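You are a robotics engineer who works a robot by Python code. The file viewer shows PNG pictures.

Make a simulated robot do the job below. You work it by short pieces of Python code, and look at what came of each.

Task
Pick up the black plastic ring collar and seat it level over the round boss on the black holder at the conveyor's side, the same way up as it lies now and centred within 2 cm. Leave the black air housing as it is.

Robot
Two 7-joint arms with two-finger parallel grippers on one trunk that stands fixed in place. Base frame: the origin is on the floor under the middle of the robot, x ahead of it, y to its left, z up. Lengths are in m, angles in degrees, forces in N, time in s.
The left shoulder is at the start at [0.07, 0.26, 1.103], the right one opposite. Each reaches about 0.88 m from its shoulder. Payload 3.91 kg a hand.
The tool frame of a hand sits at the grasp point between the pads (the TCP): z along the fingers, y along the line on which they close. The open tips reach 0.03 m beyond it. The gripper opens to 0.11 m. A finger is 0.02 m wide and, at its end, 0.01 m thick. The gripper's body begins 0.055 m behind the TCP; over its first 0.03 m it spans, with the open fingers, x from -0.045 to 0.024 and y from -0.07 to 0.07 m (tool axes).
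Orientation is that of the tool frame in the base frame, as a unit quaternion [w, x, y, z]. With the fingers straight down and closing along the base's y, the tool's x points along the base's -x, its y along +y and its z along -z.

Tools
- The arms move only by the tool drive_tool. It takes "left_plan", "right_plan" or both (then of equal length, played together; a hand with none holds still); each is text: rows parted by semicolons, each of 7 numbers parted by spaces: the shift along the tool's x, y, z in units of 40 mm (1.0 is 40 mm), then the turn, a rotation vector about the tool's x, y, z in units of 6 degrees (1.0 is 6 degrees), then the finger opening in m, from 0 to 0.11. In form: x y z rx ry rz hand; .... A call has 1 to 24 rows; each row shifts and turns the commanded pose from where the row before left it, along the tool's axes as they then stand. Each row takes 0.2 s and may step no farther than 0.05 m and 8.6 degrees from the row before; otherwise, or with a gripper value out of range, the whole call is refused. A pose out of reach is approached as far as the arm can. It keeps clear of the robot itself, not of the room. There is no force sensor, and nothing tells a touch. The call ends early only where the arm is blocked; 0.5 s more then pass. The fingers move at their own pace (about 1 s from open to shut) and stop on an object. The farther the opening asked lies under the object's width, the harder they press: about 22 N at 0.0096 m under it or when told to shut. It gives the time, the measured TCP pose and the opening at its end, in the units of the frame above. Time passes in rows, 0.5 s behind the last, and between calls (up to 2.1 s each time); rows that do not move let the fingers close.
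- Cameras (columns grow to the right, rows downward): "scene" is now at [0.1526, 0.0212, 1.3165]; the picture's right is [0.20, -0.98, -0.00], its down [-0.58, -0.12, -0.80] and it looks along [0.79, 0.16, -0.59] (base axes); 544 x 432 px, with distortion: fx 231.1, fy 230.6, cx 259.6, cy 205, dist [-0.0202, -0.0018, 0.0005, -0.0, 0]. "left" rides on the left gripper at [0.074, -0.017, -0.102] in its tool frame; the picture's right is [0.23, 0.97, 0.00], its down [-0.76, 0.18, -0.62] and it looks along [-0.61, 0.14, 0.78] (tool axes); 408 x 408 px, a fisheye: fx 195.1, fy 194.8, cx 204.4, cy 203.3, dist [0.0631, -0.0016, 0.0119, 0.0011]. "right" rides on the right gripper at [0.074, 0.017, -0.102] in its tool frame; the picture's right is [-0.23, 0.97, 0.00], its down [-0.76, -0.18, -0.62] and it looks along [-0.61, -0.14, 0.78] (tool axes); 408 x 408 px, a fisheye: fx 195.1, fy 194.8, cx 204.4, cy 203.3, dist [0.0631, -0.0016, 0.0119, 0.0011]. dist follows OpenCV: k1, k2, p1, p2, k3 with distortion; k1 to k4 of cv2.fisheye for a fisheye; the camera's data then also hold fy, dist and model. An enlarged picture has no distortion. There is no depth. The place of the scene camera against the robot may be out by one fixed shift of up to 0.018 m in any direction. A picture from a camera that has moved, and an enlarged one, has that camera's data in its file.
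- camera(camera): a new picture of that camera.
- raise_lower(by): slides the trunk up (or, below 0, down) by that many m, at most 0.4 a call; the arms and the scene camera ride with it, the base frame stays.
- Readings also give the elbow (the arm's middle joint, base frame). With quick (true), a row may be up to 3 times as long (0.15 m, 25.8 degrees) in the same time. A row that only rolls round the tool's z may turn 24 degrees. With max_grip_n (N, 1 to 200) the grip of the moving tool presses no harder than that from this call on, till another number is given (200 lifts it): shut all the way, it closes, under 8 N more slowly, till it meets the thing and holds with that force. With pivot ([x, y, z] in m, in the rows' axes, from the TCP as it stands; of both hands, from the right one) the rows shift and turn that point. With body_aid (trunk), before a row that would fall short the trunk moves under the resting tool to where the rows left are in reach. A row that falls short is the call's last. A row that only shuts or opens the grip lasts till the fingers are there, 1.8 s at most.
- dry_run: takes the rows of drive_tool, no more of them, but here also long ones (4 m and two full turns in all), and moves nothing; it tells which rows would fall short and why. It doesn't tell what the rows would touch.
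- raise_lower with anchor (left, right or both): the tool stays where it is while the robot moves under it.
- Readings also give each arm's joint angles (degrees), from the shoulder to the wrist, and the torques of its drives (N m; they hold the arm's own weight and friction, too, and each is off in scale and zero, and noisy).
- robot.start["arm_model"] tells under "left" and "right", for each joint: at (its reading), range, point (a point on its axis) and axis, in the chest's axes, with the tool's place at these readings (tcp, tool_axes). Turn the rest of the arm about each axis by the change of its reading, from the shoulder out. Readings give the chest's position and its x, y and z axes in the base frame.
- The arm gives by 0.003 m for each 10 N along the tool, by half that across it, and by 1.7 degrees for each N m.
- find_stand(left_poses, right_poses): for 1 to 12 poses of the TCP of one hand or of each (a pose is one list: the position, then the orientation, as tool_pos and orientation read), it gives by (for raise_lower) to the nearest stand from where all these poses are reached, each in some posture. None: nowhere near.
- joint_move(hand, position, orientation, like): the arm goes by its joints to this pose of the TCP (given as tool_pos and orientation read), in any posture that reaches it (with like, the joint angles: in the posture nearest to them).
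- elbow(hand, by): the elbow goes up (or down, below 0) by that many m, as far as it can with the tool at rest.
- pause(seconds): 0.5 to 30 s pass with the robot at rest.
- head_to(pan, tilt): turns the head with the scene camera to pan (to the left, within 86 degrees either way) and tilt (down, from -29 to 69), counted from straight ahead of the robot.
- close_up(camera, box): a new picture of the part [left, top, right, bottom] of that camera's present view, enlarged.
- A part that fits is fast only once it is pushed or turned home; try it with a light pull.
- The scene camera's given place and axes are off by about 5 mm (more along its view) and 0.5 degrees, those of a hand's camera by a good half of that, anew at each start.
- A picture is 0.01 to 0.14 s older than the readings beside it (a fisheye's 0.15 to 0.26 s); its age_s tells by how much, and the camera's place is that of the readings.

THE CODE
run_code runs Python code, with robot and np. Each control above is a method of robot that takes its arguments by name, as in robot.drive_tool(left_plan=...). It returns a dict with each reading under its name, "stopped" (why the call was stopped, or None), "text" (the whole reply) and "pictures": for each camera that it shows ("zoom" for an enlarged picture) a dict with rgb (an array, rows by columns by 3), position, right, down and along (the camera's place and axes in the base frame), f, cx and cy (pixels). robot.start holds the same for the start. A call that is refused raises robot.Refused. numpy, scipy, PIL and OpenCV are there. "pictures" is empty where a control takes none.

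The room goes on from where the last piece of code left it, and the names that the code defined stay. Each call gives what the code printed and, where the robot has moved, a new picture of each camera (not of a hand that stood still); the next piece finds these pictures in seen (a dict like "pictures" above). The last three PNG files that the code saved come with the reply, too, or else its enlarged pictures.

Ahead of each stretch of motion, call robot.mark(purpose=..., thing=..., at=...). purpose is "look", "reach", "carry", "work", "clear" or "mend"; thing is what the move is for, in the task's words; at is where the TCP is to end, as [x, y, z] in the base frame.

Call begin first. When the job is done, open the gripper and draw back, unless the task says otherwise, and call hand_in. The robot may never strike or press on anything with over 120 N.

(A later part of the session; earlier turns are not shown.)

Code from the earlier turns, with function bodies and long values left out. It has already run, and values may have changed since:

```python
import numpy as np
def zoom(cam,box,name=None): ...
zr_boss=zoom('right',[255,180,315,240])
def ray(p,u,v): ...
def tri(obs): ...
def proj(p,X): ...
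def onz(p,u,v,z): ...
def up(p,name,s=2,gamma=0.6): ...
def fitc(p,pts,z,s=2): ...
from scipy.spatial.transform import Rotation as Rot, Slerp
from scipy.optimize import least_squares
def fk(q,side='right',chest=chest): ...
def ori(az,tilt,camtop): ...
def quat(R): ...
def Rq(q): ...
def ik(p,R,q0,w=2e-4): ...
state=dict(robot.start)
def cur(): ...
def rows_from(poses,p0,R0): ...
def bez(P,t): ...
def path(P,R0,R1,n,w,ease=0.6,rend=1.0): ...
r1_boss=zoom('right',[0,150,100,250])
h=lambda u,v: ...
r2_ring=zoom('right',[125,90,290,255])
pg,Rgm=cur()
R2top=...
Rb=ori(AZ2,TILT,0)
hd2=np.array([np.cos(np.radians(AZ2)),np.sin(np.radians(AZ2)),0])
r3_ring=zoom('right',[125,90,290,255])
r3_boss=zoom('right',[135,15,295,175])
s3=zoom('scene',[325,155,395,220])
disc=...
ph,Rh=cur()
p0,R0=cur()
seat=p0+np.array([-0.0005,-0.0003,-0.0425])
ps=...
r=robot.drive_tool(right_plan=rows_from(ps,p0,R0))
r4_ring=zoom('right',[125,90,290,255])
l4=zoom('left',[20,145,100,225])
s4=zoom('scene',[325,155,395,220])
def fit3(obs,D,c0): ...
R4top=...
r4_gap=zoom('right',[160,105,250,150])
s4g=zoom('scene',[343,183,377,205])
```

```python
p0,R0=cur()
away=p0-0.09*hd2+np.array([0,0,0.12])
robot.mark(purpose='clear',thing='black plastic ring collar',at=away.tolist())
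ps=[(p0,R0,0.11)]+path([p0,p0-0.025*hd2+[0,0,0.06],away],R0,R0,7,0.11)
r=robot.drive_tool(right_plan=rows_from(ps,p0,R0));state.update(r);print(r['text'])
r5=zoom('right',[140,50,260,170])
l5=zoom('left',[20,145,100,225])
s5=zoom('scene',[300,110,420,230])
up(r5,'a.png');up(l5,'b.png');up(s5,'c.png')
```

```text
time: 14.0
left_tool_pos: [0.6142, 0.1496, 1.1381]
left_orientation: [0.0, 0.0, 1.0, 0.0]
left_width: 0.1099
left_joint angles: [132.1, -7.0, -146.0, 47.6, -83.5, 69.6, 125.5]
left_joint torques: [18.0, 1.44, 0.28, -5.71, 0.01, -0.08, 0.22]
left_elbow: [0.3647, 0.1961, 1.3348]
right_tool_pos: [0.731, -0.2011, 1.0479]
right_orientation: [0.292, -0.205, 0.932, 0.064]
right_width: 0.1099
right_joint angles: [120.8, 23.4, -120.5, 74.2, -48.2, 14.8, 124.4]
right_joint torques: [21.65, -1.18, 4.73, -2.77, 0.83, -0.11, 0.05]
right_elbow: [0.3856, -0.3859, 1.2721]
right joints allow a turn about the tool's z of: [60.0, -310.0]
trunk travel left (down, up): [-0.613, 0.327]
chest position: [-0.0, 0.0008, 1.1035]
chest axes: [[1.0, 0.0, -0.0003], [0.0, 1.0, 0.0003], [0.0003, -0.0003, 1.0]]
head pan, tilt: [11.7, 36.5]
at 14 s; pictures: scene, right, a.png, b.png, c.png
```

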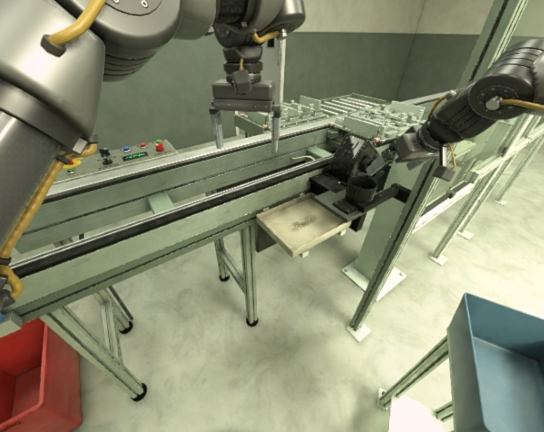

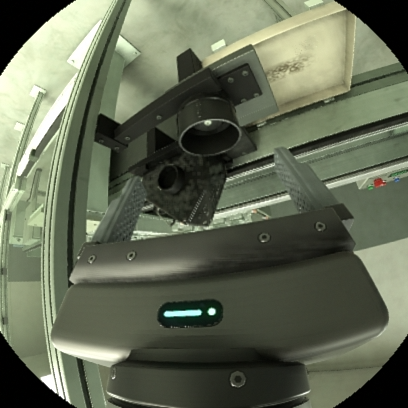

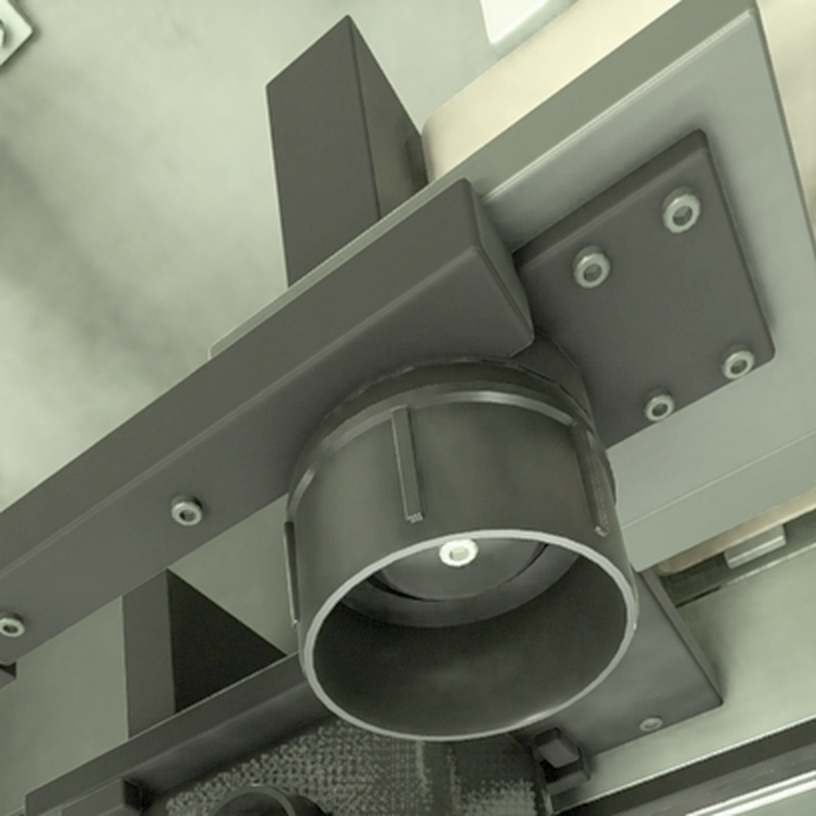

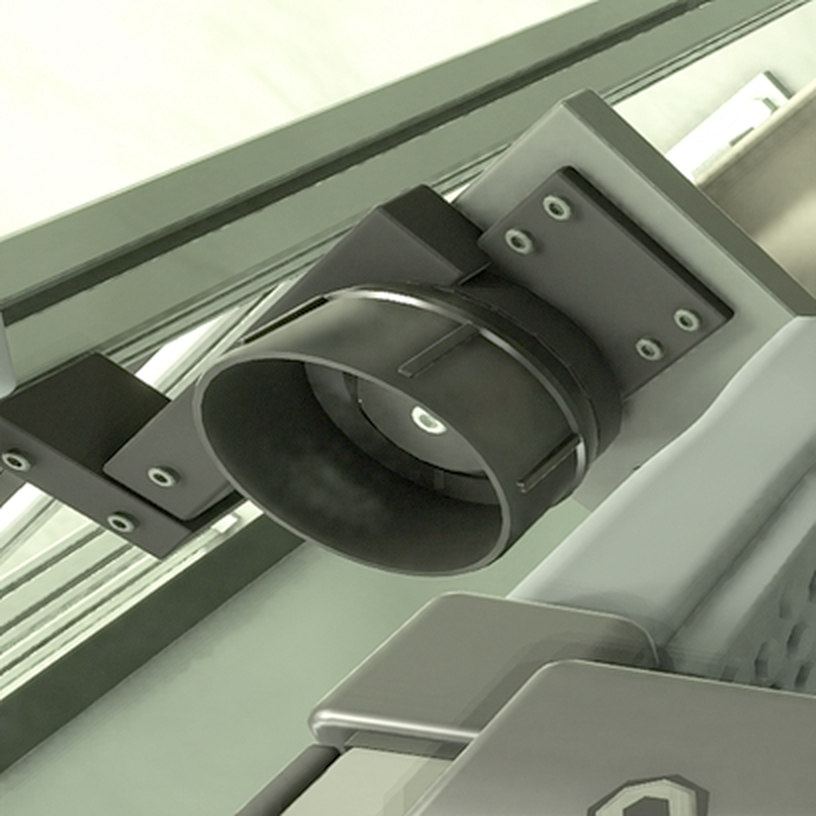

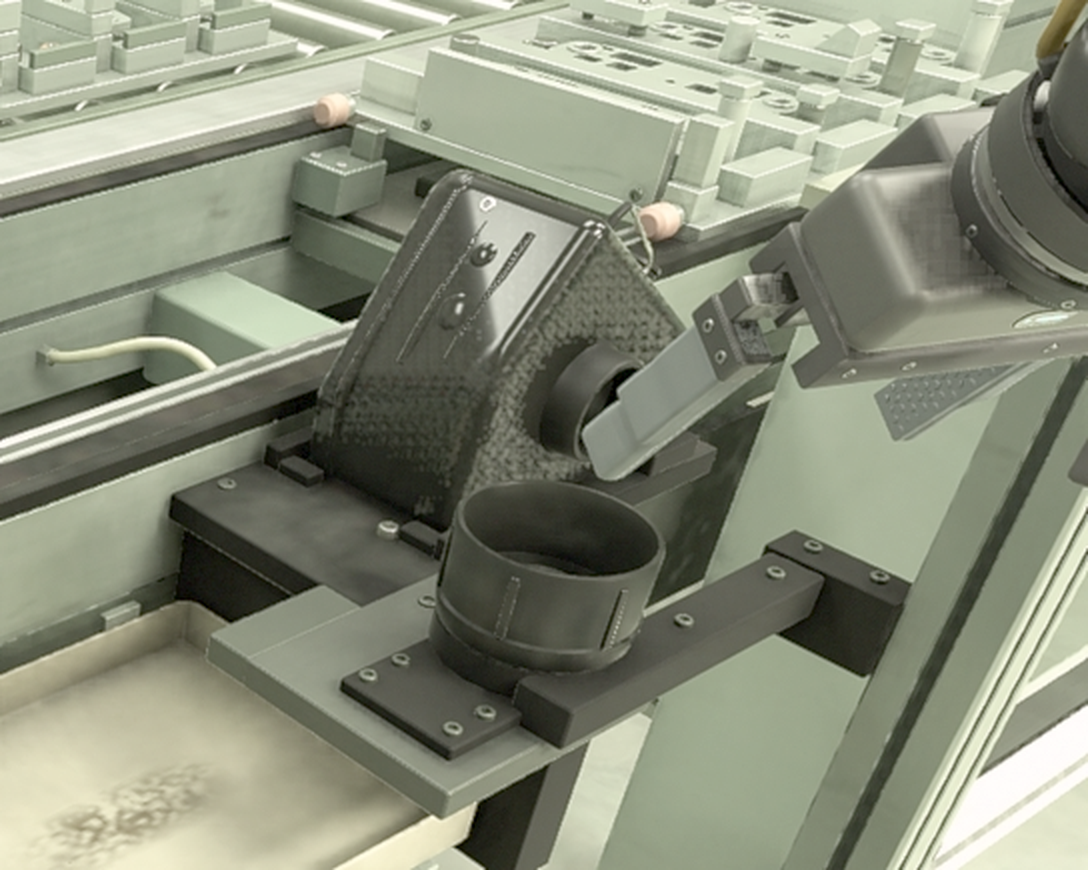

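```python
R5=[(303,660),(318,610),(370,565),(440,537),(505,530),(570,540),(620,572),(636,615),(615,668),(550,717),(470,738),(400,738),(335,710)]
L5=[(193,400),(207,365),(260,348),(330,358),(400,388),(465,437),(503,490),(508,535),(478,568),(420,576),(340,556),(260,508),(208,450)]
print('right cam',fit3([(r5,R5)],0.083,[0.82,-0.158,0.935]))
print('left cam',fit3([(l5,L5)],0.083,[0.82,-0.158,0.935]))
print('boss screw',tri([(r5,*h(458,553)),(r1_boss,*h(130,590))])[0],tri([(r5,*h(458,553)),(l5,*h(427,420))])[0])
```

```text
right cam (array([ 0.8174, -0.1576,  0.9372]), array([ 0.5426, -0.6193]), np.float64(0.4037667502005404))
left cam (array([ 0.8131, -0.1585,  0.9458]), array([-0.6217, -0.5645]), np.float64(0.3385493618109914))
boss screw [ 0.818  -0.1563  0.9065] [ 0.8129 -0.1591  0.9138]
at 14 s; pictures: none, as the robot has not moved
```

Request:
hand_in()

```text
Handed in.
```

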